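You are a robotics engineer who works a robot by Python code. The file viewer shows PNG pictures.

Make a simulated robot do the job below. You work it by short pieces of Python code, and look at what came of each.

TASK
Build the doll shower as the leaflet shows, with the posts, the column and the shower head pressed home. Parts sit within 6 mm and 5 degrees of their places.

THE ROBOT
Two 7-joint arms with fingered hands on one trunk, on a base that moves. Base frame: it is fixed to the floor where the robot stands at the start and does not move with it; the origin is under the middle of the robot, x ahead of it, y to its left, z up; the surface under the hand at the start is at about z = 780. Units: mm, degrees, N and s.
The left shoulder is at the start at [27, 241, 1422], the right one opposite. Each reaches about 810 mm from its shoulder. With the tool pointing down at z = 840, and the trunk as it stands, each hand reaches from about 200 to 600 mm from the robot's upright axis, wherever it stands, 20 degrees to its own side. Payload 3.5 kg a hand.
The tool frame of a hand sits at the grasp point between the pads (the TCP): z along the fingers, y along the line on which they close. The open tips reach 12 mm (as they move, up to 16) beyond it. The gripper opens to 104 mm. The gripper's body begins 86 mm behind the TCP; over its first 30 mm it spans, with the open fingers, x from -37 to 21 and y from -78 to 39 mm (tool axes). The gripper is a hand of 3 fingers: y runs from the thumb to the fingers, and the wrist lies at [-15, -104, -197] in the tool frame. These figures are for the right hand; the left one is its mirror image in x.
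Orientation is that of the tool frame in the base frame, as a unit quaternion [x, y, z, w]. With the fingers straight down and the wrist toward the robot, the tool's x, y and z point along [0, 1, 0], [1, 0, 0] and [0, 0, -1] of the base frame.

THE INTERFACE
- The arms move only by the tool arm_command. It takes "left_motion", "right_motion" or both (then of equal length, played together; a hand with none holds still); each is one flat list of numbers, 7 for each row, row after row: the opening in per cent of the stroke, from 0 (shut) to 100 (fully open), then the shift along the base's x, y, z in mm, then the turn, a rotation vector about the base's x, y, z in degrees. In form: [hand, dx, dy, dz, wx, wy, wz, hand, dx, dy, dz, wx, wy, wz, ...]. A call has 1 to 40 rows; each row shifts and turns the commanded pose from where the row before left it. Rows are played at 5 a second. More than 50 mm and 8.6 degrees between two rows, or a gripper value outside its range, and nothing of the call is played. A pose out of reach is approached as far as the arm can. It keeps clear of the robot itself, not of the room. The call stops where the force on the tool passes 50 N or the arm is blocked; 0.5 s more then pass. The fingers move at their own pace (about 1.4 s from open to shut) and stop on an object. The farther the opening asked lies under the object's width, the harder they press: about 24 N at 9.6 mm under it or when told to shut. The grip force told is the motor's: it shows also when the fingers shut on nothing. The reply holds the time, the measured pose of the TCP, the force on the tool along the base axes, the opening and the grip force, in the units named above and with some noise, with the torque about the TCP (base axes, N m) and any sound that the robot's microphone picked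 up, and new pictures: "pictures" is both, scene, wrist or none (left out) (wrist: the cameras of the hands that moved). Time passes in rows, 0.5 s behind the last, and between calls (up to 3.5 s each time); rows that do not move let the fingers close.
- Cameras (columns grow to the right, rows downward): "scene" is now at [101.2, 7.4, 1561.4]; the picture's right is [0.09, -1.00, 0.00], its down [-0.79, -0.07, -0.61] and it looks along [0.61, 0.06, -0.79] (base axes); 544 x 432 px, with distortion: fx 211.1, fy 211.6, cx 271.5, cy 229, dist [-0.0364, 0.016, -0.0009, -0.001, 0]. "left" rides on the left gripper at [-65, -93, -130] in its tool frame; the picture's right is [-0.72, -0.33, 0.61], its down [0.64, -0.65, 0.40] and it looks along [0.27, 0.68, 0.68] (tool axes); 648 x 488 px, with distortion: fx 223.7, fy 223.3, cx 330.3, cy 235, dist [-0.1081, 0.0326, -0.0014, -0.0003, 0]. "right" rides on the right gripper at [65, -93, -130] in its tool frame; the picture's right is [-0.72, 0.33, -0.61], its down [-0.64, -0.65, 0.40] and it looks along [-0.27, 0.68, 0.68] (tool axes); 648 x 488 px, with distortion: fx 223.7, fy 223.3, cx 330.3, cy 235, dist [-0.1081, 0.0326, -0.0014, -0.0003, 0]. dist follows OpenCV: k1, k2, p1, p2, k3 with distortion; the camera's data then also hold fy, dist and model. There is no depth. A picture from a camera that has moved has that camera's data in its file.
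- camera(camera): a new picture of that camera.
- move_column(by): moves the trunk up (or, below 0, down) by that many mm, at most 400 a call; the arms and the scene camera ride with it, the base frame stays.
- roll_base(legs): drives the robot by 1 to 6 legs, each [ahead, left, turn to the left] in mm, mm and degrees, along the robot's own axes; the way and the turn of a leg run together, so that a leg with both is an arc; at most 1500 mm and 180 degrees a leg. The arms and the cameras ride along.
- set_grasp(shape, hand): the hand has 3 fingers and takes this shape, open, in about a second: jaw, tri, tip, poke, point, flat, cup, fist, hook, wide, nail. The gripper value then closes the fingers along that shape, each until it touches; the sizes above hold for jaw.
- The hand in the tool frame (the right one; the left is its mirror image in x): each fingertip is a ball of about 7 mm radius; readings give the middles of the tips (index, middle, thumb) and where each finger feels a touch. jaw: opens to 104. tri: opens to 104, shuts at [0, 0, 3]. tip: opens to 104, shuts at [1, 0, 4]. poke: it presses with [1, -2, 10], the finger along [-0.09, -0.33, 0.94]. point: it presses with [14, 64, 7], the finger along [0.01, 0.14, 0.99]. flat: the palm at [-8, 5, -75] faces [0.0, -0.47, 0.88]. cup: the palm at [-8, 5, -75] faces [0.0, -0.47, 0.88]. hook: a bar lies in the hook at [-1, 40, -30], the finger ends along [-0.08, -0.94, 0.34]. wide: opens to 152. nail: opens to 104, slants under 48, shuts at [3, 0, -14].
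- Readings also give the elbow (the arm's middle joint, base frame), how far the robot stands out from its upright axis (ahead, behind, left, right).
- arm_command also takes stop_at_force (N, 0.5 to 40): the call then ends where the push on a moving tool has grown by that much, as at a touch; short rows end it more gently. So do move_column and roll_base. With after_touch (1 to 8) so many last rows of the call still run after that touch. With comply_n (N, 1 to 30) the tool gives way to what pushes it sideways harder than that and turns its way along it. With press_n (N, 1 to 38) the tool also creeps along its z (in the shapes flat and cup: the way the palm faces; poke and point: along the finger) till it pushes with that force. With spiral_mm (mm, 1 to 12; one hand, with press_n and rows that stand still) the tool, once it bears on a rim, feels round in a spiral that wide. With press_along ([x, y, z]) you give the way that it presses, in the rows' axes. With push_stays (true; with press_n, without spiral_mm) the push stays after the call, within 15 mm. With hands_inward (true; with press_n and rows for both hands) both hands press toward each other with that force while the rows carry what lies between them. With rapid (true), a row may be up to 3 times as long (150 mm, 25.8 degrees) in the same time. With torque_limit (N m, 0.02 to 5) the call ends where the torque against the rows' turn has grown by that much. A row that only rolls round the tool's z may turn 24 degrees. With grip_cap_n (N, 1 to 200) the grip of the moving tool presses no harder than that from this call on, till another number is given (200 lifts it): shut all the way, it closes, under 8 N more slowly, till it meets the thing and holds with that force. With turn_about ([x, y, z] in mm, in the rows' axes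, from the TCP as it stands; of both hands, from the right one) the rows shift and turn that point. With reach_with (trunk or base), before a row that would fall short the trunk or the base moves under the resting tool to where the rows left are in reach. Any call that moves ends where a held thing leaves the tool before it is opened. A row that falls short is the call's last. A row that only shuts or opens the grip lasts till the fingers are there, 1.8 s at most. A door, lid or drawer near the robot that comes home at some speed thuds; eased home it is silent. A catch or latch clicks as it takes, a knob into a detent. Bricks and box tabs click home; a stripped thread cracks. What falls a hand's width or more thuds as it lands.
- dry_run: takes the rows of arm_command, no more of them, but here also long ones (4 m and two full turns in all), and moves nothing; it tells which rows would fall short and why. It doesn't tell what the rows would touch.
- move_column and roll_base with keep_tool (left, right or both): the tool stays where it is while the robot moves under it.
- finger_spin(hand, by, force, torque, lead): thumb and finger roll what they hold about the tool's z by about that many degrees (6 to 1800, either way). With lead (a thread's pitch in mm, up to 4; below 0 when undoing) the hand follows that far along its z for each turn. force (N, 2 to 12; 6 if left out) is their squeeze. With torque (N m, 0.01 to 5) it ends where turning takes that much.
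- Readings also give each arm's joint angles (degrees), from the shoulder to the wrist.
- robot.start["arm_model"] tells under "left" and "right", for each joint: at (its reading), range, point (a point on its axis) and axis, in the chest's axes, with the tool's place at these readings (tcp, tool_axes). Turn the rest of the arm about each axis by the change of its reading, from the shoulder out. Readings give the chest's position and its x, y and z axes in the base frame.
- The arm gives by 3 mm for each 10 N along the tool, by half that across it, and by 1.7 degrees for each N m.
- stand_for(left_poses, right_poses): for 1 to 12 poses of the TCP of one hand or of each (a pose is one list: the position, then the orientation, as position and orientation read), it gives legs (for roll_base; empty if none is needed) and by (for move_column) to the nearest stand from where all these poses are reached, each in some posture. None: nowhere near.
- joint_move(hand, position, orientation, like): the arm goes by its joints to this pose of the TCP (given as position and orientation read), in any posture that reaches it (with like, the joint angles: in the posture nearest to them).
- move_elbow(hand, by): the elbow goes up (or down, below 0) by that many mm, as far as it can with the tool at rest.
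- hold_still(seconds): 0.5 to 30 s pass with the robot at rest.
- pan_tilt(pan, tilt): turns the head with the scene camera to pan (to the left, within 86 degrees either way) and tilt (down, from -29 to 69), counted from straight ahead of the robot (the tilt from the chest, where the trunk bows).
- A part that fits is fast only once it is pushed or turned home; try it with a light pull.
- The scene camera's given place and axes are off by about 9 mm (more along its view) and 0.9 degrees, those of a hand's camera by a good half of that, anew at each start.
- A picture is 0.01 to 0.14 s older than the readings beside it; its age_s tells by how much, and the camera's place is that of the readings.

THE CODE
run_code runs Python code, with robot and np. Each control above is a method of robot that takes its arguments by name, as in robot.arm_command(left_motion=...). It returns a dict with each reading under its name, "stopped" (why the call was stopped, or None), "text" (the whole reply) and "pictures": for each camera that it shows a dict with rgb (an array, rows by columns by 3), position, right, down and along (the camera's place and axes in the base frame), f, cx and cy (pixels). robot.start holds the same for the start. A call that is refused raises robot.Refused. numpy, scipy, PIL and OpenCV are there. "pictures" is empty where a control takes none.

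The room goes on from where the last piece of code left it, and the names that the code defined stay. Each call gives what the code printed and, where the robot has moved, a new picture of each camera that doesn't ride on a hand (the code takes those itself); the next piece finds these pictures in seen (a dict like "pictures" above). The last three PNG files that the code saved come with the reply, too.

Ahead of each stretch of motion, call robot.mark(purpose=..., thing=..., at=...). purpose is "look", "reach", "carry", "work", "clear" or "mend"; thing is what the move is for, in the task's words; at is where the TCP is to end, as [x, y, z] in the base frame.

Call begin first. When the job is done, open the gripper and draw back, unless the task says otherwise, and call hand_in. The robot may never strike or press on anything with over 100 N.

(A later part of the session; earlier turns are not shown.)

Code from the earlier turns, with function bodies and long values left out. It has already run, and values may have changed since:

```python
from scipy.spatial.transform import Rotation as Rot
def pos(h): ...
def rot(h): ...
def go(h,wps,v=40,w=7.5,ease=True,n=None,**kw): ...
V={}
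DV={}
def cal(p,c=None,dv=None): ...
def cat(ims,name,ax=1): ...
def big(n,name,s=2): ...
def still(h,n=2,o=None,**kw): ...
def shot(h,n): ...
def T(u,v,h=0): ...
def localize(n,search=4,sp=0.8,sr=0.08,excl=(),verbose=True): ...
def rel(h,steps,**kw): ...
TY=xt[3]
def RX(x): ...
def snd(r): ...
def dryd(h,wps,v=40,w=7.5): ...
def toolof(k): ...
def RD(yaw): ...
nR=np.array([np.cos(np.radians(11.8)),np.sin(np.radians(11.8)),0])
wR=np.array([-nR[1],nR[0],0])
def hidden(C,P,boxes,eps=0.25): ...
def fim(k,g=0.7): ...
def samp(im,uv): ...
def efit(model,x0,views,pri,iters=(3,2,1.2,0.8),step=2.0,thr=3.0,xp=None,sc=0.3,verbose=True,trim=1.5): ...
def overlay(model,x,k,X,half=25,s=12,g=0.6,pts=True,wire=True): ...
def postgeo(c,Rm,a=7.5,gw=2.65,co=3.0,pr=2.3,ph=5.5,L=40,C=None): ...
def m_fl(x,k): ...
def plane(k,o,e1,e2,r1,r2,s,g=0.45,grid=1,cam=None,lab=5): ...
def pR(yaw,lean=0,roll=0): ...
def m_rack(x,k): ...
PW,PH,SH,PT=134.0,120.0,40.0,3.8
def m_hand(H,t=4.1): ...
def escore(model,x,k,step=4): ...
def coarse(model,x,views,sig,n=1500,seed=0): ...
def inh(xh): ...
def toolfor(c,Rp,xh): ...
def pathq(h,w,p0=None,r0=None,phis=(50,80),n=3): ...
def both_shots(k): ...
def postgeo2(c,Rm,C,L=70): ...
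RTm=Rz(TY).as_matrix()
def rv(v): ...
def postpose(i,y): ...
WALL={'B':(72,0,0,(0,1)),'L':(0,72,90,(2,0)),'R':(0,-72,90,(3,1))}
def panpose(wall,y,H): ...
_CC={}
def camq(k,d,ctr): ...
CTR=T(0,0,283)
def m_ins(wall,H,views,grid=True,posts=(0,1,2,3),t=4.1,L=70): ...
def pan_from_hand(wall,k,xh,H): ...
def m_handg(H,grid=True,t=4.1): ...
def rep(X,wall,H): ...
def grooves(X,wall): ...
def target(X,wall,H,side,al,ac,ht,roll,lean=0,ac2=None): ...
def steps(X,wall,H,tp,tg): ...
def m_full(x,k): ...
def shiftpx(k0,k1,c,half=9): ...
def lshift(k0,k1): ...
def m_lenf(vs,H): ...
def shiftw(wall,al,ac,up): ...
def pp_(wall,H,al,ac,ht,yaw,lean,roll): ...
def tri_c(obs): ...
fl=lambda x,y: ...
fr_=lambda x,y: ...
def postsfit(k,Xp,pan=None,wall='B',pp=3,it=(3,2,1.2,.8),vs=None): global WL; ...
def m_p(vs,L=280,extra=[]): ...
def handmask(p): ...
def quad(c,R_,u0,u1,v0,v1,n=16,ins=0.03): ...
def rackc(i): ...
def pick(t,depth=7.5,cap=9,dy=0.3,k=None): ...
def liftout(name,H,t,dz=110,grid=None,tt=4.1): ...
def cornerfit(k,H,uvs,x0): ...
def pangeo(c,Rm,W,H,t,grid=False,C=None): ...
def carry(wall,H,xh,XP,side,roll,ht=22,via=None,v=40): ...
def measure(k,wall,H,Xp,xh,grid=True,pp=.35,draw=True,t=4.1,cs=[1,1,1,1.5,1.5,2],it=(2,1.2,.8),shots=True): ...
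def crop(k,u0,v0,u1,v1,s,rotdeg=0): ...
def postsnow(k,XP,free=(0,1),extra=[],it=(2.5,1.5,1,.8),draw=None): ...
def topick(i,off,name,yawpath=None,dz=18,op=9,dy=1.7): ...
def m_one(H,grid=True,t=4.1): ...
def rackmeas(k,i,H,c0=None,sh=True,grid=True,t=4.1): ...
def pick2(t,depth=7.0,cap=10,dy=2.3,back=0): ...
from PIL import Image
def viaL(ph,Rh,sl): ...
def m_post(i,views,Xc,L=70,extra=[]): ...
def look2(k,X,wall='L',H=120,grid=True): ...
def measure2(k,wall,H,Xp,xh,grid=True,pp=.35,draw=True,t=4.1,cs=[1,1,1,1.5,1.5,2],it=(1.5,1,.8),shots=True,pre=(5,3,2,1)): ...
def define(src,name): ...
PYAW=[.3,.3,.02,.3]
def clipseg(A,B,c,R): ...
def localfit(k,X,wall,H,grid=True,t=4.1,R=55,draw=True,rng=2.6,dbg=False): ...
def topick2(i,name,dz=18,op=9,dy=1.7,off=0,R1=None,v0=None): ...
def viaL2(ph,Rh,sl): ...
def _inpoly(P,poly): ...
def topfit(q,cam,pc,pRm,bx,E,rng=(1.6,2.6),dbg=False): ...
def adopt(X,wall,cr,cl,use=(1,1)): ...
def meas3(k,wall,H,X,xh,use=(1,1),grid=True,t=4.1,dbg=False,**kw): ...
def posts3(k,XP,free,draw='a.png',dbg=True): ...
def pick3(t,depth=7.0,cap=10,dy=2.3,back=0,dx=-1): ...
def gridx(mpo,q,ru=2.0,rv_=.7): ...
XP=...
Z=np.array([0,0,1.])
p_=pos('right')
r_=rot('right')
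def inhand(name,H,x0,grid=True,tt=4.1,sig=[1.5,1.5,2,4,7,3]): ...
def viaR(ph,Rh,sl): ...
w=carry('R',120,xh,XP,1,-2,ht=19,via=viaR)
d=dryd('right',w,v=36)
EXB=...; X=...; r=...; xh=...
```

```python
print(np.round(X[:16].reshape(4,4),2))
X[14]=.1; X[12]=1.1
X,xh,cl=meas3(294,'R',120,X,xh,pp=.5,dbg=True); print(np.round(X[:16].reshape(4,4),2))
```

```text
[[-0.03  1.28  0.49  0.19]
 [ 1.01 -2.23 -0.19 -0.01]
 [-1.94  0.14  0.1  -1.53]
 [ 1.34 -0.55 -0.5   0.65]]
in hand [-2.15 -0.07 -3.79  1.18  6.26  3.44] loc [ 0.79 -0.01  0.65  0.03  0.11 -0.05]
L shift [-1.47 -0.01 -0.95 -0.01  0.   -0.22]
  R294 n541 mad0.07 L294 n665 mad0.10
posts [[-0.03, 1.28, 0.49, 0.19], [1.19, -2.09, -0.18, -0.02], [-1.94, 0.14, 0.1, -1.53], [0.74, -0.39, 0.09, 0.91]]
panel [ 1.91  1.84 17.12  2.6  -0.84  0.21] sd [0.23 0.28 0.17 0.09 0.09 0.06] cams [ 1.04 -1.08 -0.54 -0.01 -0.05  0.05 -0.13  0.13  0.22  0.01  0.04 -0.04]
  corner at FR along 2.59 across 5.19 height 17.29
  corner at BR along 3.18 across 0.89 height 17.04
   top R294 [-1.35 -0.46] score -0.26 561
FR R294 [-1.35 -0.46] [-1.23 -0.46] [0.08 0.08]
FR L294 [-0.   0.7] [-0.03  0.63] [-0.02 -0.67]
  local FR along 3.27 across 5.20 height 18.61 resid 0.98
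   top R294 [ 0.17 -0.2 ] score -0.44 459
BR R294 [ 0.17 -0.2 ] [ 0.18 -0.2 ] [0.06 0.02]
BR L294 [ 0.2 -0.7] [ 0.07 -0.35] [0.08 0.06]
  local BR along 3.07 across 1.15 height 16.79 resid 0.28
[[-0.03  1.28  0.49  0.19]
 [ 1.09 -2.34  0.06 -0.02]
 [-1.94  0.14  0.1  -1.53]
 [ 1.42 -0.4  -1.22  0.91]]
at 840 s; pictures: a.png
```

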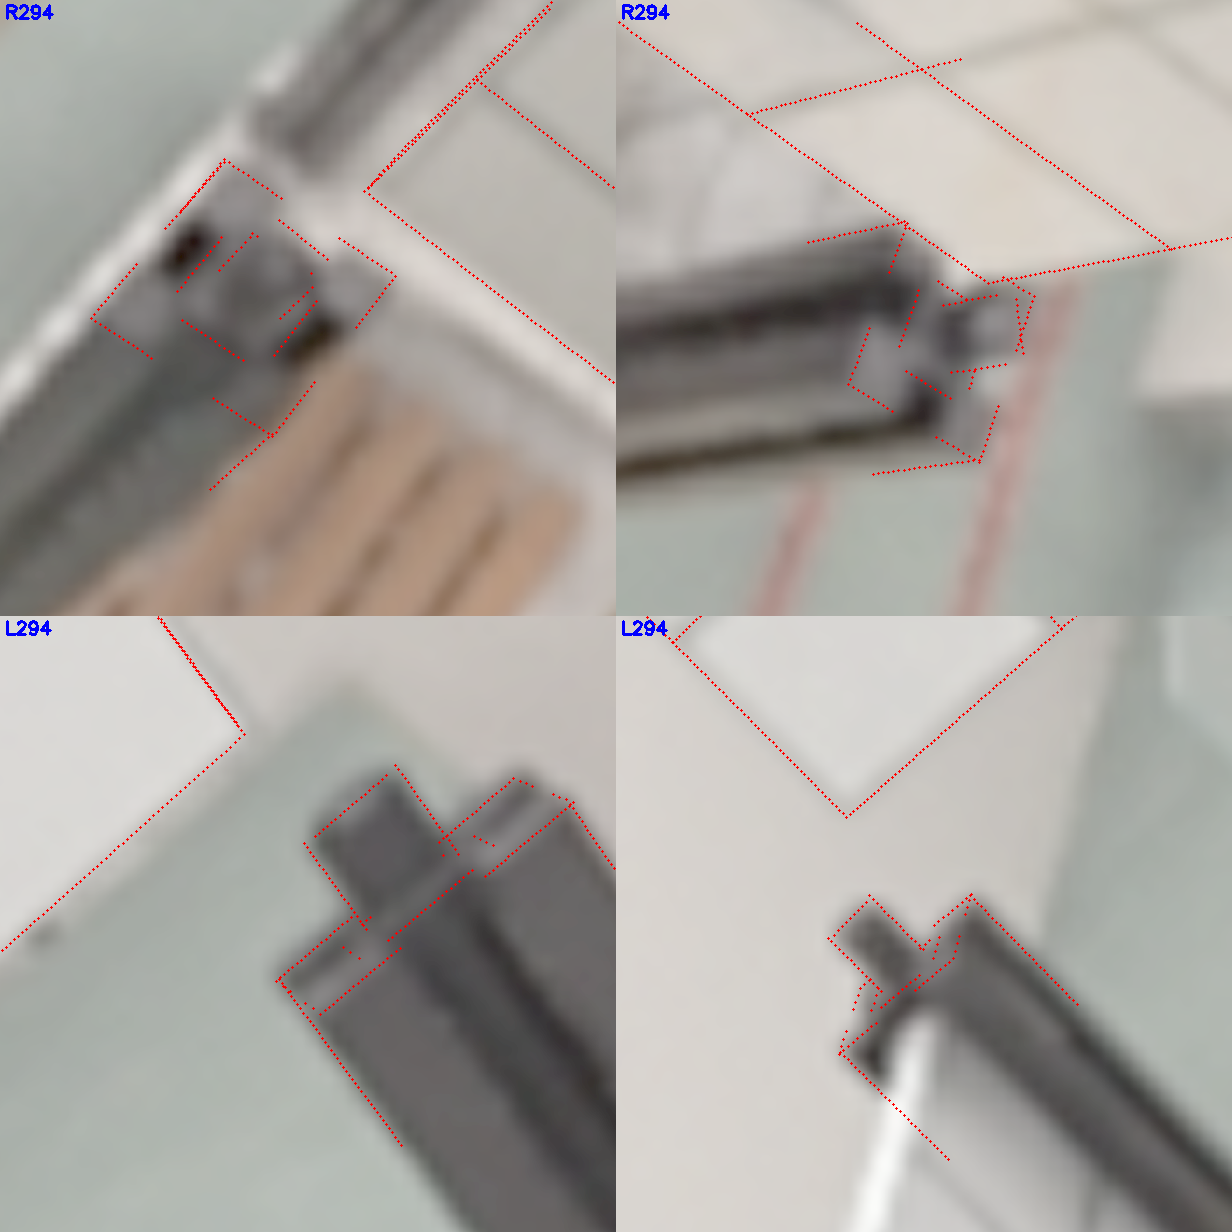

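```python
X[12:16]=[.8,-.45,.05,.7]; X[4:8]=[1.15,-2.2,-.15,0]
S_=steps(X,'R',120,toolof('R294')[0],[(target(X,'R',120,1,-.6,0,10,-1.8,0),4)])
print(np.round(S_,2))
r=rel('right',S_,stop_at_force=2.5)
X,xh,cl=meas3(295,'R',120,X,xh,pp=.3,use=(0,0),dbg=True,cs=[1,1,2,2,2,3])
```

```text
[[-0.15 -0.37 -1.28 -0.17 -0.52  0.45]
 [-0.15 -0.38 -1.29 -0.17 -0.52  0.45]
 [-0.15 -0.39 -1.3  -0.17 -0.52  0.45]
 [-0.15 -0.4  -1.31 -0.17 -0.52  0.45]]
t 841.8 stopped None
right [ 555.7  351.1 1215.3] rv [ 1.19 -9.43 96.59] F [0.1, -0.7, -1.5] M [0.02, 0.0, 0.0] w 0.1 gf 10.4 J [56.1, 23.7, -46.3, 112.7, 62.6, -81.2, -3.9]
  touch right [[6.0, 1.8, 3.5], [-10.5, 1.6, 4.4], [0.6, -1.4, 3.3]] tips [[6.5, 5.7, 4.2], [-10.7, 6.8, 4.6], [-0.8, -7.5, 3.0]]
in hand [-2.16  0.04 -3.54  1.18  6.16  3.56] loc [-0.28  0.71  1.01 -0.01  0.   -0.06]
L shift [-0.72  0.01 -2.86 -0.01  0.02  0.04]
  R295 n588 mad0.09 L295 n660 mad0.09
posts [[-0.03, 1.28, 0.49, 0.19], [0.8, -1.71, -0.15, -0.03], [-1.94, 0.14, 0.1, -1.53], [1.02, -0.27, 0.06, 0.76]]
panel [-0.99 -0.48 12.4   0.45 -0.16 -1.72] sd [0.18 0.22 0.18 0.09 0.09 0.05] cams [-0.03 -1.05 -0.84 -0.09 -0.01  0.04  0.18 -0.95  0.1   0.07  0.03 -0.06]
  corner at FR along -0.00 across 0.25 height 10.35
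  corner at BR along -0.16 across 0.69 height 14.54
   top R295 [-0.02  0.26] score -0.28 518
FR R295 [-0.02  0.26] [0.1  0.26] [0.01 0.02]
FR L295 [-0.   0.7] [-0.01  0.4 ] [ 0.3  -0.84]
  local FR along 0.15 across -0.48 height 11.45 resid 0.25
   top R295 [ 0.46 -0.37] score -0.45 399
BR R295 [ 0.46 -0.37] [ 0.83 -0.36] [-0.01 -0.02]
BR L295 [-0.  -0.7] [ 0.05 -0.31] [-0.22 -0.2 ]
  local BR along -0.70 across 0.86 height 14.66 resid 0.52
at 842 s; pictures: scene, a.png
```

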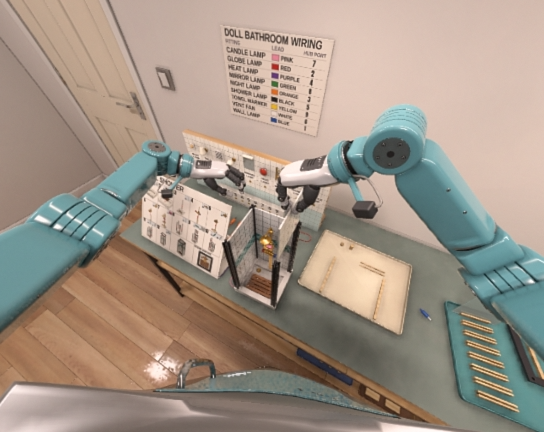

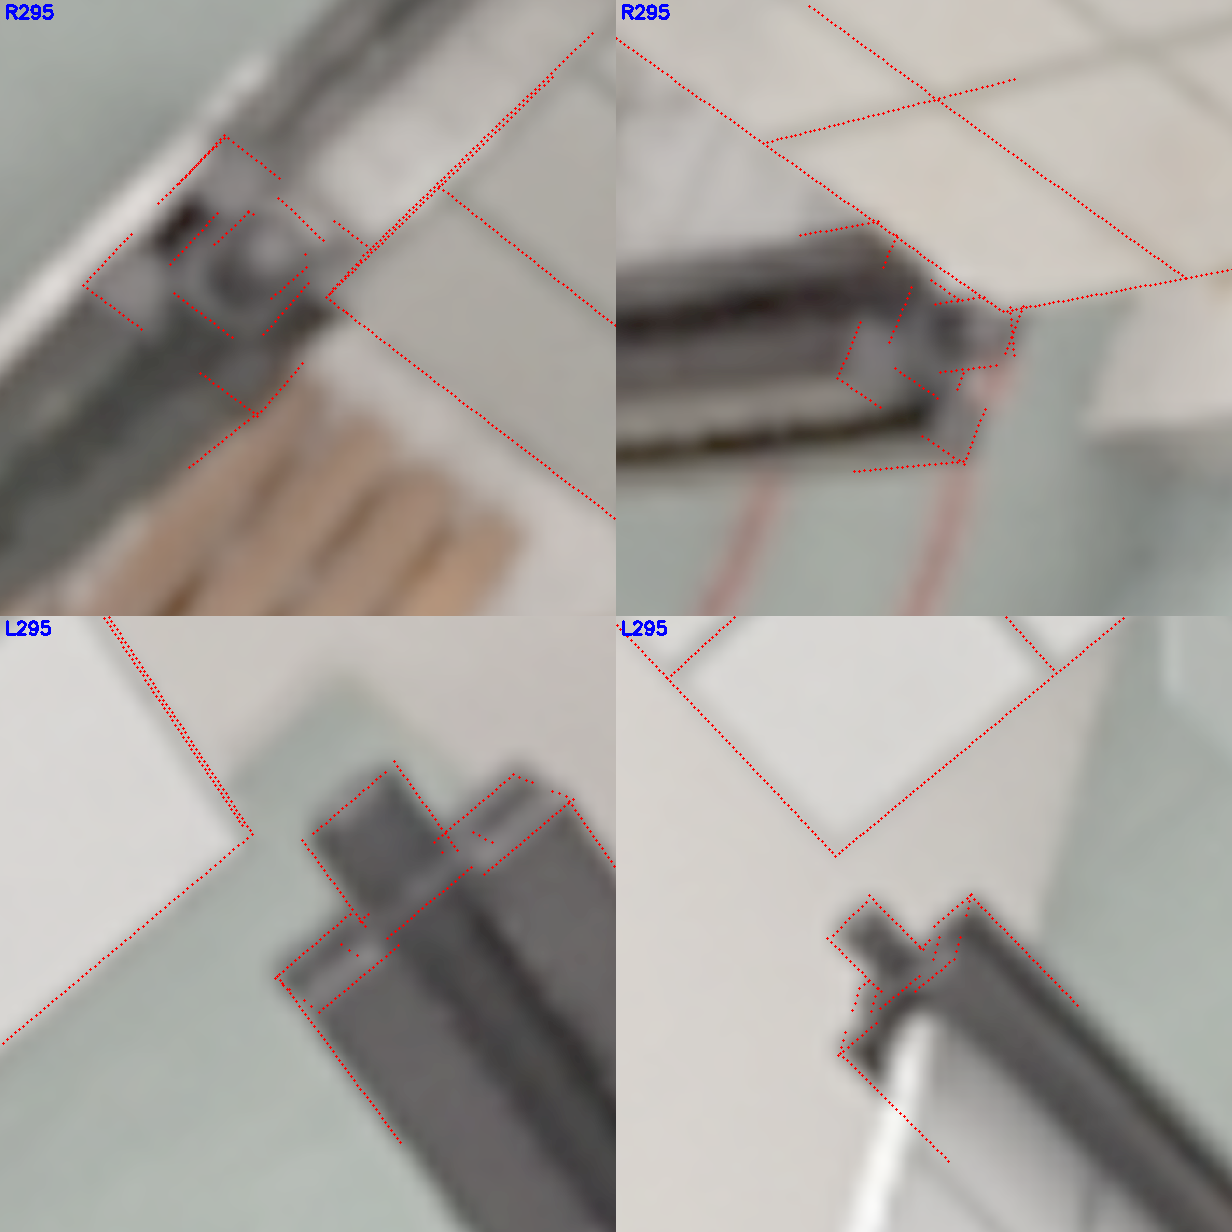

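```python
r=rel('right',[shiftw('R',-.4,-.2,-3.3),shiftw('R',0,0,-3.3)],stop_at_force=2)
X,xh,cr=measure2(296,'R',120,X,xh,pp=.3,draw=False); cl=localfit(296,X,'R',120,dbg=True)
```

```text
t 842.5 stopped None
right [ 555.5  350.2 1208.5] rv [ 1.28 -9.34 96.48] F [0.0, -0.5, -0.8] M [0.01, 0.02, -0.04] w 0.1 gf 10.2 J [55.2, 24.0, -46.6, 112.7, 62.1, -80.4, -4.4]
  touch right [[7.6, 2.4, 3.3], [-11.3, 2.7, 2.8], [1.0, -1.2, 2.5]] tips [[7.0, 7.1, 5.5], [-11.5, 6.3, 3.7], [1.2, -7.2, 3.2]]
in hand [-1.61  0.07 -3.65  2.82  6.6   1.2 ] loc [-0.34  0.73  0.98 -0.06  0.   -0.01]
L shift [-0.89  0.01 -2.83 -0.01  0.02  0.01]
  R296 n356 mad0.14 L296 n717 mad0.09
posts [[-0.03, 1.28, 0.49, 0.19], [0.67, -1.26, -0.14, -0.03], [-1.94, 0.14, 0.1, -1.53], [1.12, -0.22, 0.06, 0.91]]
panel [-5.17 -1.92  5.72  2.49  1.07 -3.76] sd [0.18 0.22 0.17 0.1  0.09 0.06] cams [ 0.32  0.06 -2.35 -0.01 -0.18  0.    0.27 -0.94  0.38  0.01  0.11 -0.03]
  corner at FR along -4.25 across 1.04 height 1.29
  corner at BR along -4.30 across -3.48 height 10.24
   top R296 [-0.27  0.19] score -0.34 558
FR R296 [-0.27  0.19] [-0.25  0.19] [ 0.24 -0.73]
FR L296 [-0.  0.] [-0.  0.] [ 0.09 -0.07]
  local FR along -3.94 across 0.12 height 1.10 resid 0.26
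   top R296 [ 1.29 -0.88] score -0.47 296
BR R296 [ 1.29 -0.88] [ 1.18 -0.87] [ 0.35 -0.04]
BR L296 [ 0.4 -0.7] [ 0.02 -0.45] [-0.39 -0.22]
  local BR along -4.87 across -2.82 height 10.41 resid 0.61
at 843 s; pictures: scene, a.png
```

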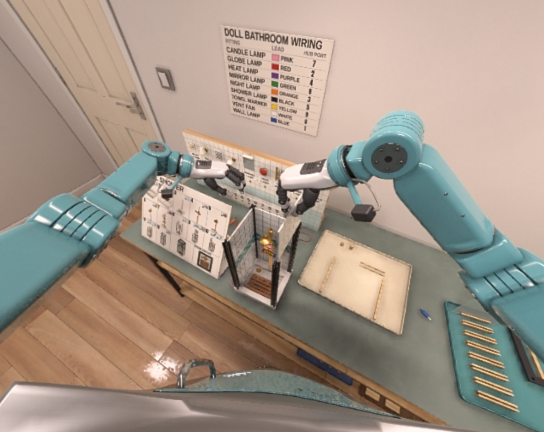

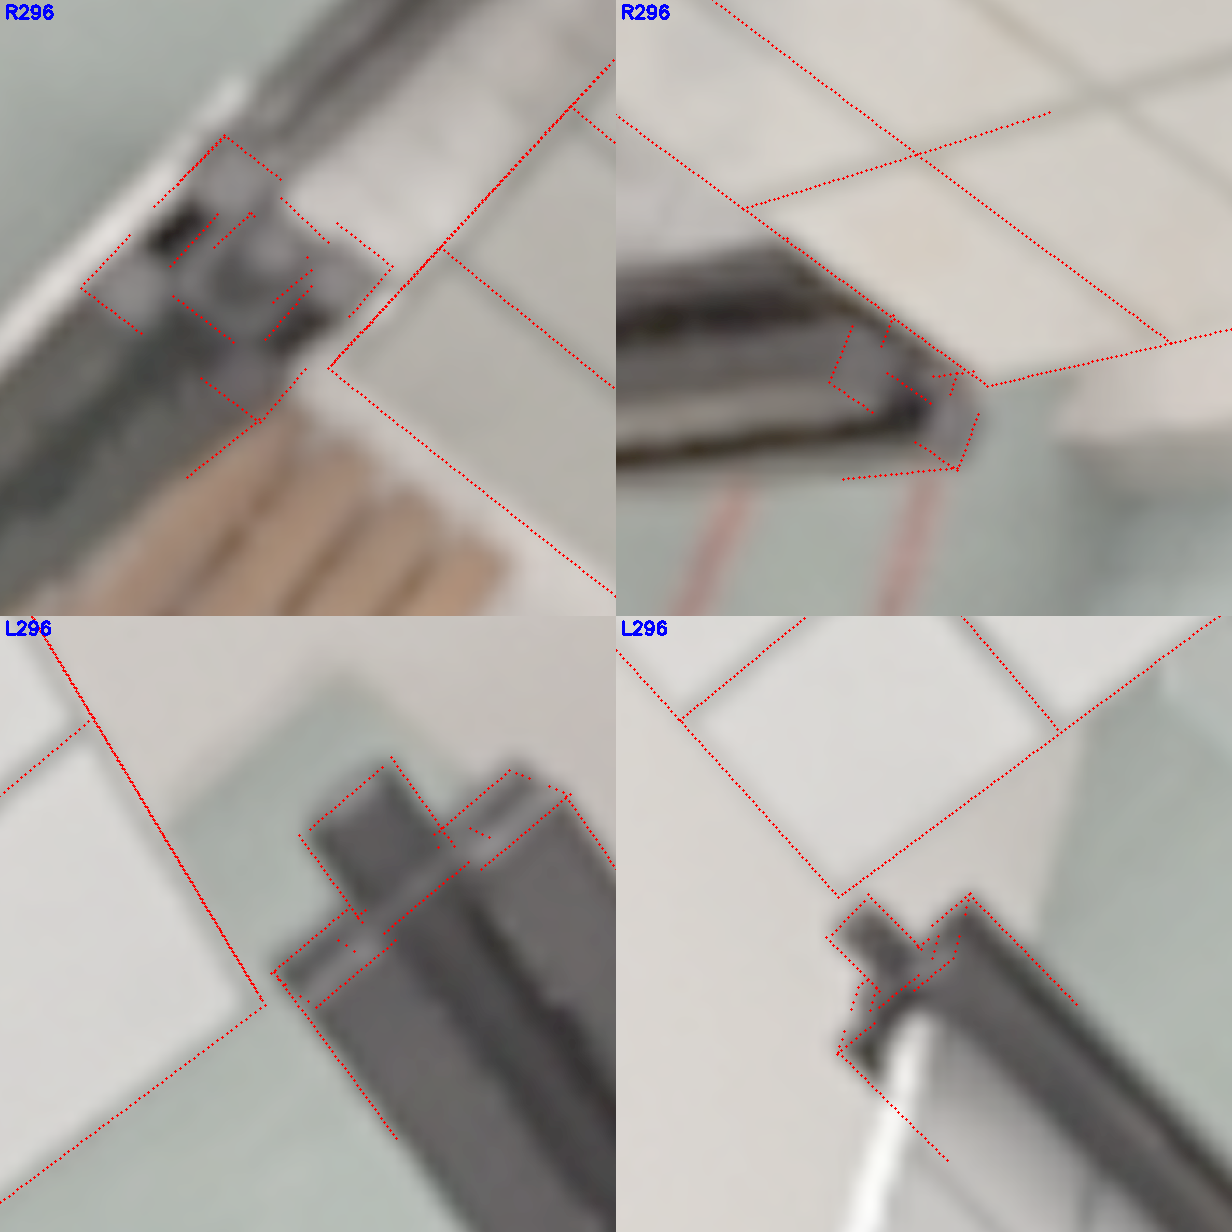

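```python
X[12:16]=[1.0,.1,.05,.8]; X[4:8]=[.9,-1.8,-.15,0]
S_=steps(X,'R',120,toolof('R296')[0],[(target(X,'R',120,1,-1.2,0,3.5,-2.8,.3),3)])
print(np.round(S_,2))
r=rel('right',S_,stop_at_force=2.5)
X,xh,cr=measure2(297,'R',120,X,xh,pp=.3,draw=False,cs=[1,1,2,2,2,3]); cl=localfit(297,X,'R',120,dbg=True)
```

```text
[[-0.36 -0.3   0.42  0.23  0.34  0.54]
 [-0.35 -0.3   0.41  0.23  0.34  0.54]
 [-0.35 -0.29  0.41  0.23  0.34  0.54]]
t 843.5 stopped None
right [ 552.6  350.5 1210.8] rv [ 2.67 -9.1  98.31] F [0.7, 0.2, -1.5] M [0.0, -0.03, 0.0] w 0.1 gf 9.8 J [55.0, 24.2, -45.9, 112.0, 64.4, -79.9, -6.5]
  touch right [[7.0, 1.4, 3.9], [-10.7, 2.4, 2.6], [0.9, -2.5, 3.1]] tips [[7.0, 7.1, 5.5], [-11.5, 6.3, 3.7], [1.2, -7.2, 3.2]]
in hand [-1.58  0.03 -3.71  2.72  6.35  1.04] loc [-0.12  1.58  0.13 -0.07  0.04 -0.04]
L shift [-0.93 -0.02 -1.71 -0.   -0.01  0.01]
  R297 n264 mad0.19 L297 n744 mad0.10
posts [[-0.03, 1.28, 0.49, 0.19], [0.88, -1.39, -0.15, 0.01], [-1.94, 0.14, 0.1, -1.53], [0.94, -0.15, 0.05, 0.97]]
panel [-2.66 -0.85  6.76 -0.03  1.37 -3.38] sd [0.18 0.23 0.18 0.13 0.14 0.06] cams [ 0.05 -0.64 -1.27 -0.01  0.05 -0.02 -0.02 -0.14  0.24 -0.   -0.02 -0.04]
  corner at FR along -1.84 across -0.91 height 2.77
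  corner at BR along -1.66 across 0.68 height 10.84
   top R297 [ 0.1  -0.11] score -0.31 560
FR R297 [ 0.1  -0.11] [-0.19 -0.12] [-0.01 -0.04]
FR L297 [0.2 0.7] [0.02 0.58] [-0.57 -0.15]
  local FR along -2.03 across -1.16 height 3.44 resid 0.56
   top R297 [ 0.97 -1.02] score -0.47 351
BR R297 [ 0.97 -1.02] [ 1.08 -1.01] [ 0.36 -0.7 ]
BR L297 [-0.  -0.7] [ 0.  -0.3] [-0.45 -0.13]
  local BR along -2.28 across 0.92 height 10.85 resid 0.34
at 843 s; pictures: scene, a.png
```

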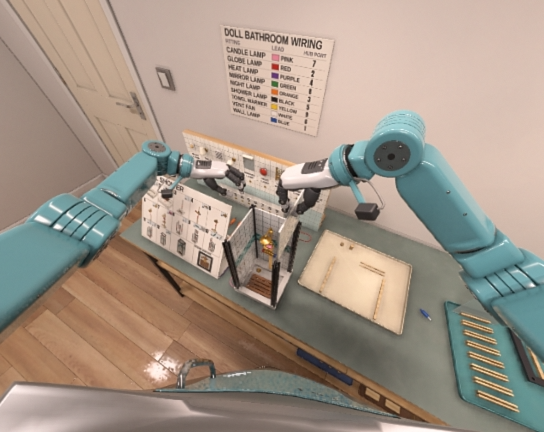

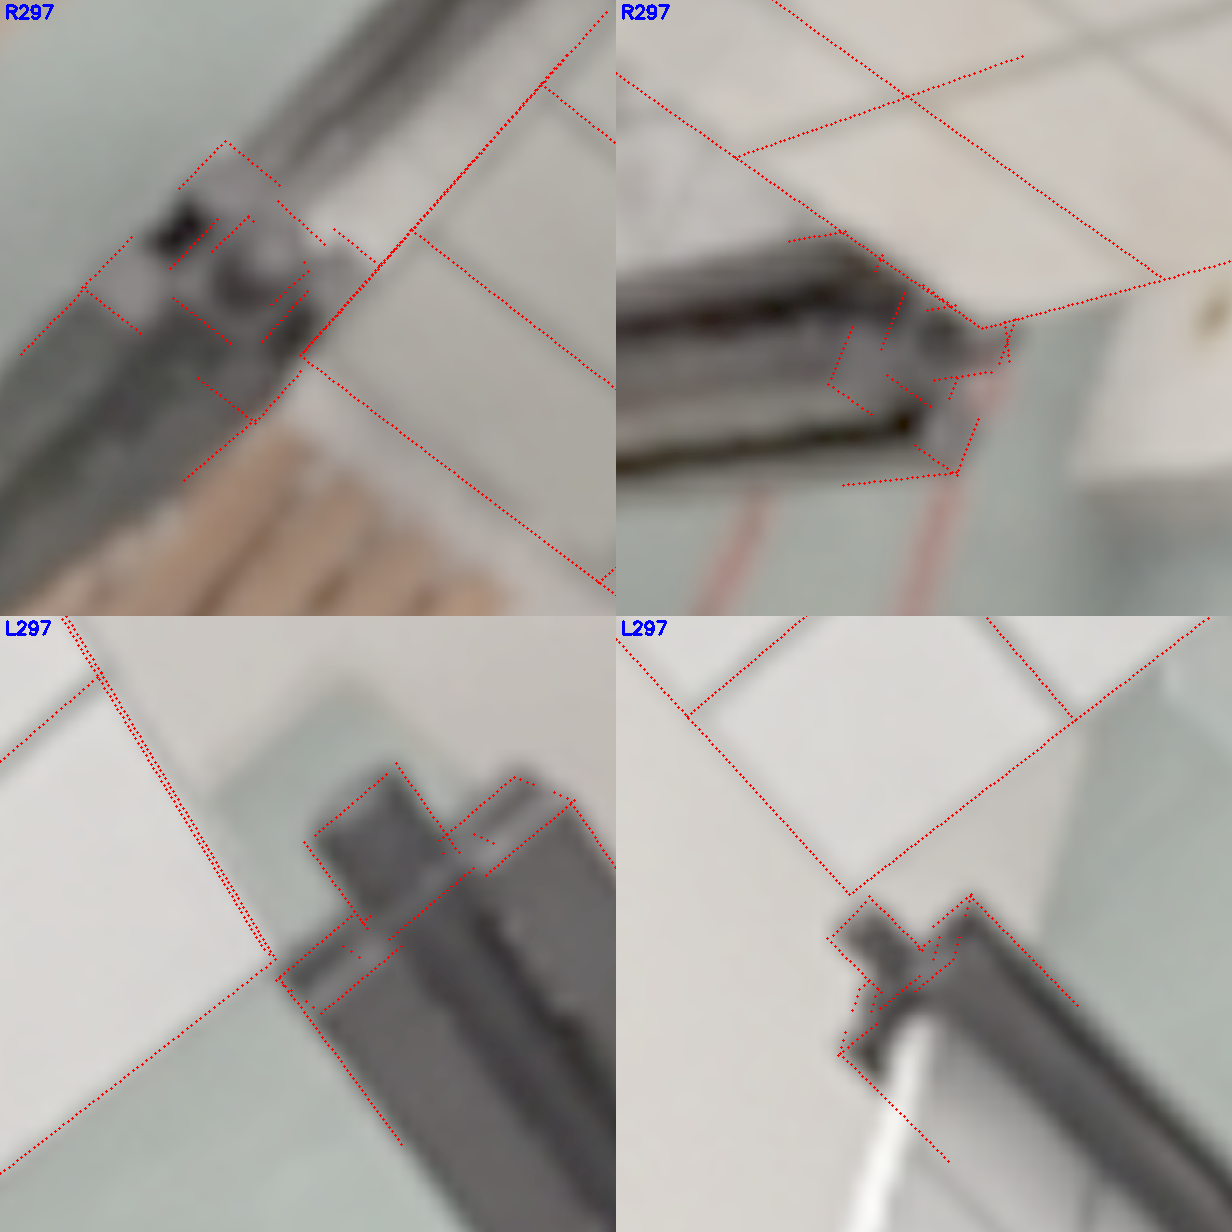

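```python
def measure4(k,wall,H,Xp,xh,grid=True,pp=.3,t=4.1,cs=[1,1,1.5,2,2,3],shots=True,dbg=False,draw=True):
    vs=['R%d'%k,'L%d'%k]; mh=m_handg(H,grid,t)
    if shots: both_shots(k)
    for q in vs: localize(q,verbose=False); _CC.pop(q,None)
    d=DV.pop(vs[0]); _CC.pop(vs[0],None)
    xh=efit(mh,coarse(mh,xh,vs[:1],cs,600),vs[:1],[3]*6,iters=(1.5,1,.8),step=2,verbose=False); nh=len(efit.M[vs[0]][0])
    tp,tr=toolof(vs[0]); t_,Ri=inh(xh); c0=tp+tr.apply(t_); R_0=(tr*Ri).as_matrix(); ca=dict(cal(vs[0])); DV[vs[0]]=d; _CC.pop(vs[0],None); cb=dict(cal(vs[0]))
    ax=lambda c:np.array([c['right'],c['down'],c['along']]).T
    def panel(cam): Q=ax(cam)@ax(ca).T; return cam['position']+Q@(c0-ca['position']),Q@R_0
    ps=WALL[wall][3]; u,v,yw,_=WALL[wall]; R0=RD(TY+yw)
    def m(x,q):
        j=vs.index(q); camR=camq(vs[0],x[22:28],CTR); cam=camR if j==0 else camq(q,x[28:34],CTR); C=cam['position']; c,Rm=panel(camR); A=[];B=[];pol=[];bx=list(EXB)
        c=c+Rm@x[16:19]; Rm=Rm@rv(x[19:22])
        for i in ps:
            a,b,b_=postgeo2(*postpose(i,x[4*i:4*i+4]),C,70); bx+=b_
            if m.posts: A.append(a);B.append(b);pol+=[0]*len(a)
        a,b,p_,b_=pangeo(c,Rm,PW,H,t,grid,C); A.append(a);B.append(b);pol+=p_;bx+=b_; m.p=(c,Rm)
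        return cam,np.vstack(A),np.vstack(B),pol,bx
    X0=np.r_[Xp[:16],np.zeros(18)]; m.posts=False
    X1=efit(m,X0,vs[1:],np.r_[[0]*22,[1,.3,1],[0]*9],iters=(5,3,2,1),step=4,verbose=False); m.posts=True
    pri=np.r_[np.ravel([[pp,pp,.1,PYAW[i]] if i in ps else [0]*4 for i in range(4)]),[.1,.1,.1,.06,.06,.06],[.8,.8,.8,.1,.1,.1],[.4,.4,.4,.07,.07,.07]]
    X=efit(m,X1,vs,pri,iters=(1.8,1.2,1,.8),step=2,trim=1.2,xp=X0); m(X,vs[0]); c,Rm=m.p; ex=X[16:22].copy()
    dd=R0.inv().apply(c+Rm[:,2]*H-T(u,v,283.5)); X[16:22]=np.r_[dd[0],dd[1],-dd[2],(R0.inv()*Rot.from_matrix(Rm)).as_euler('ZXY',degrees=True)]
    print('in hand',np.round(xh,2),'n',nh,'loc',np.round(d,2),'ex',np.round(ex,2)); cr=rep(X,wall,H)
    cl=localfit(k,X,wall,H,grid,t,dbg=dbg,draw=draw)
    return X,xh,cr,cl
X[12:16]=[1.0,0,.05,.8]; X[4:8]=[.9,-1.8,-.15,0]
for k in (295,296,297): X_,xh_,cr,cl=measure4(k,'R',120,X,xh,shots=False,cs=[1,1,1.5,3,2,4],draw=k==297,dbg=k==297)
```

```text
R295 n575 mad0.09 L295 n686 mad0.09
in hand [-2.15  0.02 -3.57  1.18  6.16  3.56] n 525 loc [-0.28  0.71  1.01 -0.01  0.   -0.06] ex [-0.01  0.04  0.02  0.01 -0.03 -0.01]
posts [[-0.03, 1.28, 0.49, 0.19], [1.03, -1.64, -0.15, -0.01], [-1.94, 0.14, 0.1, -1.53], [0.87, -0.04, 0.05, 1.0]]
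panel [-1.38 -0.62 12.57  0.51 -0.28 -1.76] sd [0.05 0.06 0.07 0.04 0.03 0.04] cams [ 0.23 -1.16 -0.69 -0.03  0.06  0.04 -0.07  0.1   0.22  0.02 -0.02 -0.05]
  corner at FR along -0.54 across -0.06 height 10.48
  corner at BR along -0.31 across 0.41 height 14.77
  local FR along -0.39 across -0.51 height 11.49 resid 0.37
  local BR along -0.68 across 0.80 height 14.70 resid 0.62
  R296 n587 mad0.08 L296 n674 mad0.10
in hand [-1.59  0.04 -3.7   2.82  6.59  1.2 ] n 546 loc [-0.34  0.73  0.98 -0.06  0.   -0.01] ex [ 0.    0.02  0.01  0.01 -0.01 -0.  ]
posts [[-0.03, 1.28, 0.49, 0.19], [1.08, -1.74, -0.14, 0.0], [-1.94, 0.14, 0.1, -1.53], [0.8, -0.07, 0.04, 1.0]]
panel [-5.81 -1.87  5.58  2.22 -0.05 -3.89] sd [0.05 0.06 0.07 0.03 0.03 0.04] cams [ 0.54 -0.8  -0.53 -0.02  0.04  0.   -0.14  0.24  0.29  0.   -0.   -0.02]
  corner at FR along -5.22 across 0.71 height 1.00
  corner at BR along -4.52 across -2.73 height 10.25
  local FR along -4.67 across 0.43 height 1.34 resid 0.84
  local BR along -4.78 across -2.42 height 10.33 resid 0.64
  R297 n596 mad0.10 L297 n683 mad0.10
in hand [-1.57  0.03 -3.71  2.72  6.35  1.04] n 535 loc [-0.12  1.58  0.13 -0.07  0.04 -0.04] ex [-0.    0.04  0.03  0.01 -0.03 -0.  ]
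posts [[-0.03, 1.28, 0.49, 0.19], [0.95, -1.56, -0.15, -0.0], [-1.94, 0.14, 0.1, -1.53], [0.88, -0.14, 0.05, 1.05]]
panel [-3.06 -0.04  6.59  0.39 -0.82 -3.26] sd [0.05 0.06 0.07 0.04 0.03 0.04] cams [ 0.21 -0.74 -0.79 -0.05  0.04  0.02 -0.07 -0.03  0.17  0.02  0.   -0.05]
  corner at FR along -2.30 across 0.51 height 2.74
  corner at BR along -2.01 across 1.00 height 10.53
   top R297 [-0.18 -0.04] score -0.30 560
FR R297 [-0.18 -0.04] [-0.46 -0.05] [0.17 0.01]
FR L297 [0.2 0.7] [0.02 0.67] [-0.11  0.07]
  local FR along -2.04 across 0.31 height 3.29 resid 0.55
   top R297 [ 0.6  -0.77] score -0.46 362
BR R297 [ 0.6  -0.77] [ 0.81 -0.77] [ 0.03 -0.09]
BR L297 [-0.  -0.7] [ 0.03 -0.31] [-0.04 -0.04]
  local BR along -2.39 across 1.47 height 10.65 resid 0.75
at 843 s; pictures: a.png
```

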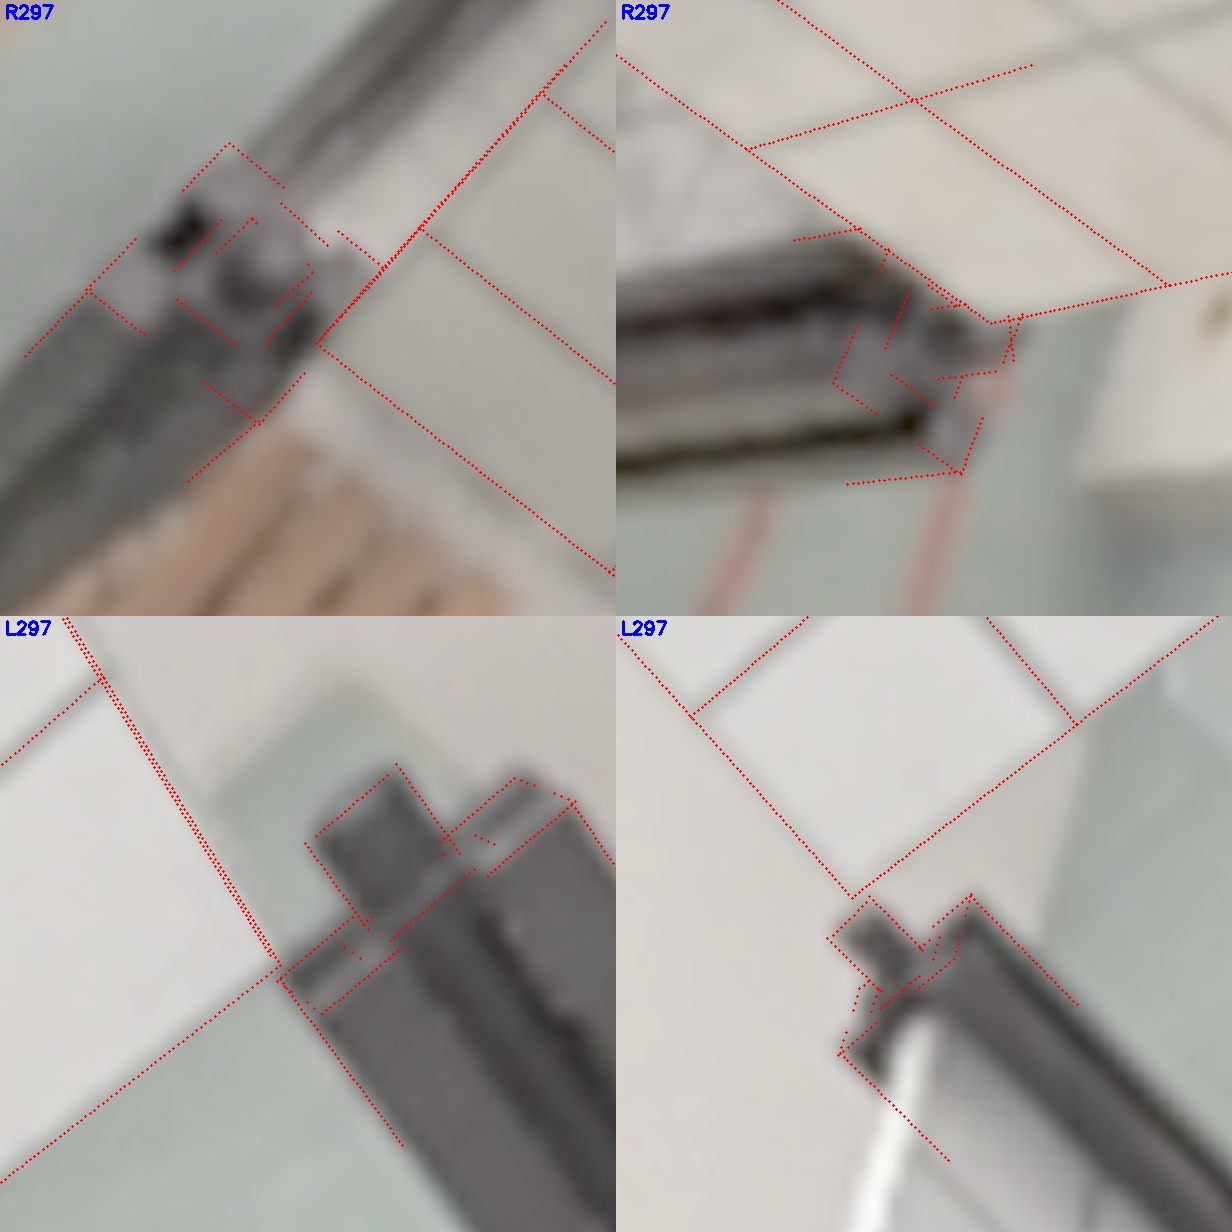

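```python
X,xh=X_,xh_
r=rel('right',[shiftw('R',1.1,-.45,-.7)],stop_at_force=2)
X,xh,cr,cl=measure4(298,'R',120,X,xh)
if abs(cr[0,1])<.45 and -1.7<cr[0,0]<0.0:
    dn=cr[0,2]+3.0
    r=rel('right',[shiftw('R',0,-cr[0,1]*.5,-dn/3),shiftw('R',0,0,-dn/3),shiftw('R',0,0,-dn/3)],stop_at_force=2.0)
    X,xh,cr,cl=measure4(299,'R',120,X,xh)
```

```text
t 844.1 stopped None
right [ 554.6  349.4 1211.2] rv [ 2.67 -9.1  98.31] F [0.7, 0.5, -0.9] M [0.0, 0.03, 0.0] w 0.1 gf 10.0 J [54.9, 24.3, -45.9, 112.2, 64.3, -79.8, -6.4]
  touch right [[7.5, 1.6, 4.5], [-10.6, 1.7, 3.0], [1.0, -1.7, 3.5]] tips [[7.0, 7.1, 5.5], [-10.4, 7.1, 4.3], [1.2, -7.2, 3.2]]
  R298 n588 mad0.10 L298 n655 mad0.08
in hand [-1.61  0.17 -3.53  2.54  6.55  1.06] n 524 loc [-0.19  0.97  0.05 -0.03  0.04  0.  ] ex [-0.    0.03  0.02  0.01 -0.04  0.  ]
posts [[-0.03, 1.28, 0.49, 0.19], [0.92, -1.4, -0.15, -0.03], [-1.94, 0.14, 0.1, -1.53], [0.88, -0.16, 0.05, 1.13]]
panel [-2.17 -0.59  6.37  0.17 -0.68 -3.29] sd [0.05 0.06 0.07 0.04 0.03 0.04] cams [ 0.21 -0.91 -0.69 -0.05  0.    0.07 -0.07  0.    0.17  0.03  0.01 -0.05]
  corner at FR along -1.40 across -0.28 height 2.49
  corner at BR along -1.14 across 0.55 height 10.35
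  local FR along -1.19 across -0.64 height 3.05 resid 0.61
  local BR along -1.30 across 0.92 height 10.46 resid 0.34
t 845.0 stopped None
right [ 554.2  348.8 1204.9] rv [ 2.67 -9.1  98.31] F [1.1, 0.3, -1.3] M [0.04, -0.03, 0.01] w 0.1 gf 9.6 J [54.2, 24.5, -46.2, 112.2, 63.9, -79.2, -6.7]
  touch right [[6.8, 1.6, 4.4], [-10.5, 1.9, 3.0], [0.9, -1.8, 3.6]] tips [[6.4, 6.9, 3.9], [-10.4, 7.1, 4.3], [1.2, -7.2, 3.2]]
  R299 n612 mad0.10 L299 n675 mad0.09
in hand [-1.45  0.02 -3.79  1.6   6.27  1.64] n 544 loc [ 0.53  0.16  0.49  0.03  0.08 -0.06] ex [-0.    0.01  0.01  0.01  0.02 -0.02]
posts [[-0.03, 1.28, 0.49, 0.19], [0.65, -1.08, -0.16, -0.03], [-1.94, 0.14, 0.1, -1.53], [1.1, 0.07, 0.05, 1.01]]
panel [-0.7   0.31  0.9  -0.78 -0.81 -2.77] sd [0.05 0.06 0.07 0.03 0.03 0.04] cams [ 0.06 -0.45 -1.03 -0.11 -0.05  0.06  0.19 -0.88  0.31  0.05  0.02 -0.03]
  corner at FR along 0.31 across -0.71 height -2.37
  corner at BR along 0.03 across 2.25 height 4.29
  local FR along 0.49 across -1.28 height -2.45 resid 0.04
  local BR along -0.47 across 3.01 height 4.32 resid 0.88
at 845 s; pictures: scene, a.png
```

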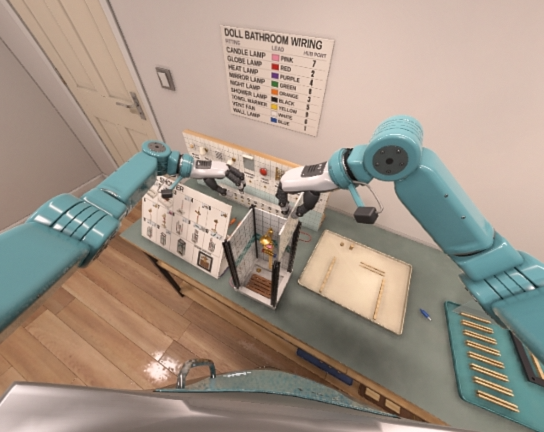

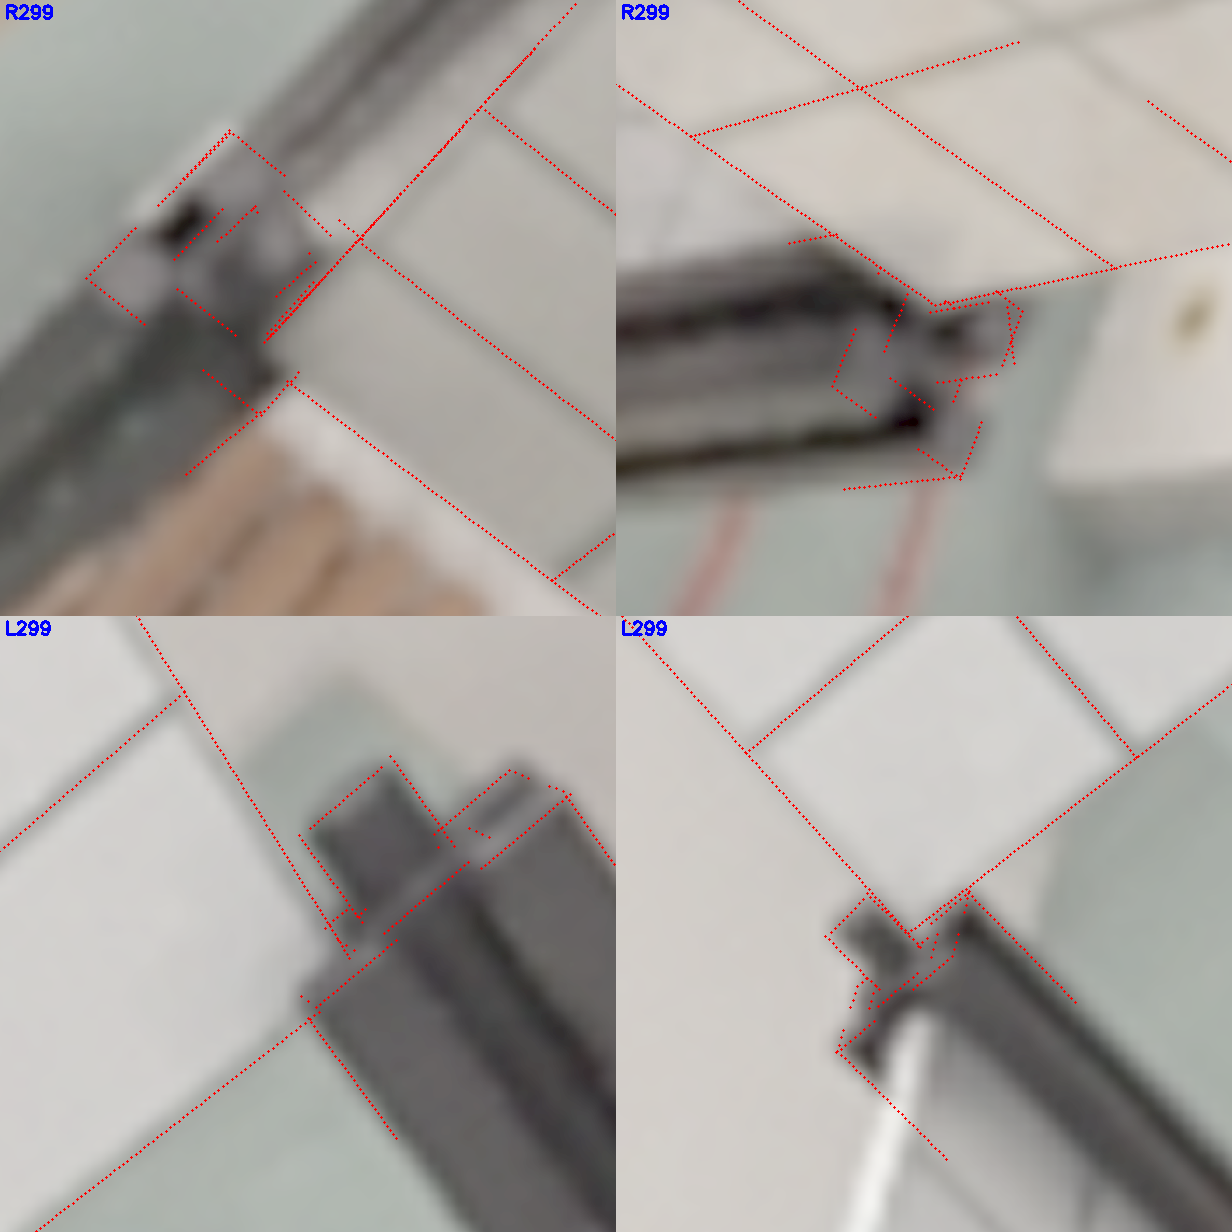

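```python
X[5]=-1.45
S_=steps(X,'R',120,toolof('R299')[0],[(target(X,'R',120,1,1.6,-.3,-3.4,-2.77,-.5,ac2=0),3)])
print(np.round(S_,2))
r=rel('right',S_,stop_at_force=2.5)
Xg=X.copy(); Xg[12]-=.4
X,xh,cr,cl=measure4(300,'R',120,Xg,xh,pp=.6)
```

```text
[[-0.43 -0.15 -0.34 -0.1  -0.01 -0.45]
 [-0.43 -0.15 -0.34 -0.1  -0.01 -0.45]
 [-0.42 -0.15 -0.34 -0.1  -0.01 -0.45]]
t 846.1 stopped None
right [ 552.2  347.2 1203.8] rv [ 2.2  -8.8  96.95] F [0.4, -0.4, -0.9] M [0.01, 0.01, -0.03] w 0.1 gf 9.7 J [54.1, 24.5, -46.4, 112.9, 62.8, -79.7, -5.0]
  touch right [[7.1, 2.3, 4.2], [-10.3, 1.5, 3.5], [0.8, -2.5, 2.8]] tips [[6.4, 6.9, 3.9], [-10.4, 7.1, 4.3], [1.2, -7.2, 3.2]]
  R300 n595 mad0.09 L300 n661 mad0.10
in hand [-1.34 -0.03 -3.83  1.73  6.08  0.98] n 538 loc [ 0.32  0.96  0.73 -0.01  0.04 -0.03] ex [-0.01  0.01  0.    0.01  0.01 -0.02]
posts [[-0.03, 1.28, 0.49, 0.19], [0.51, -0.72, -0.15, -0.05], [-1.94, 0.14, 0.1, -1.53], [0.89, 0.49, 0.04, 0.94]]
panel [-0.48 -0.86 -0.02  0.55 -0.62 -3.35] sd [0.05 0.06 0.07 0.03 0.03 0.04] cams [ 0.11 -0.19 -0.97 -0.09 -0.02  0.09  0.03 -0.49  0.36  0.04  0.02 -0.05]
  corner at FR along 0.30 across -0.74 height -3.97
  corner at BR along 0.15 across -0.83 height 4.04
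  local FR along 0.43 across -1.16 height -4.01 resid 0.16
  local BR along -0.04 across -0.76 height 4.25 resid 0.11
at 846 s; pictures: scene, a.png
```

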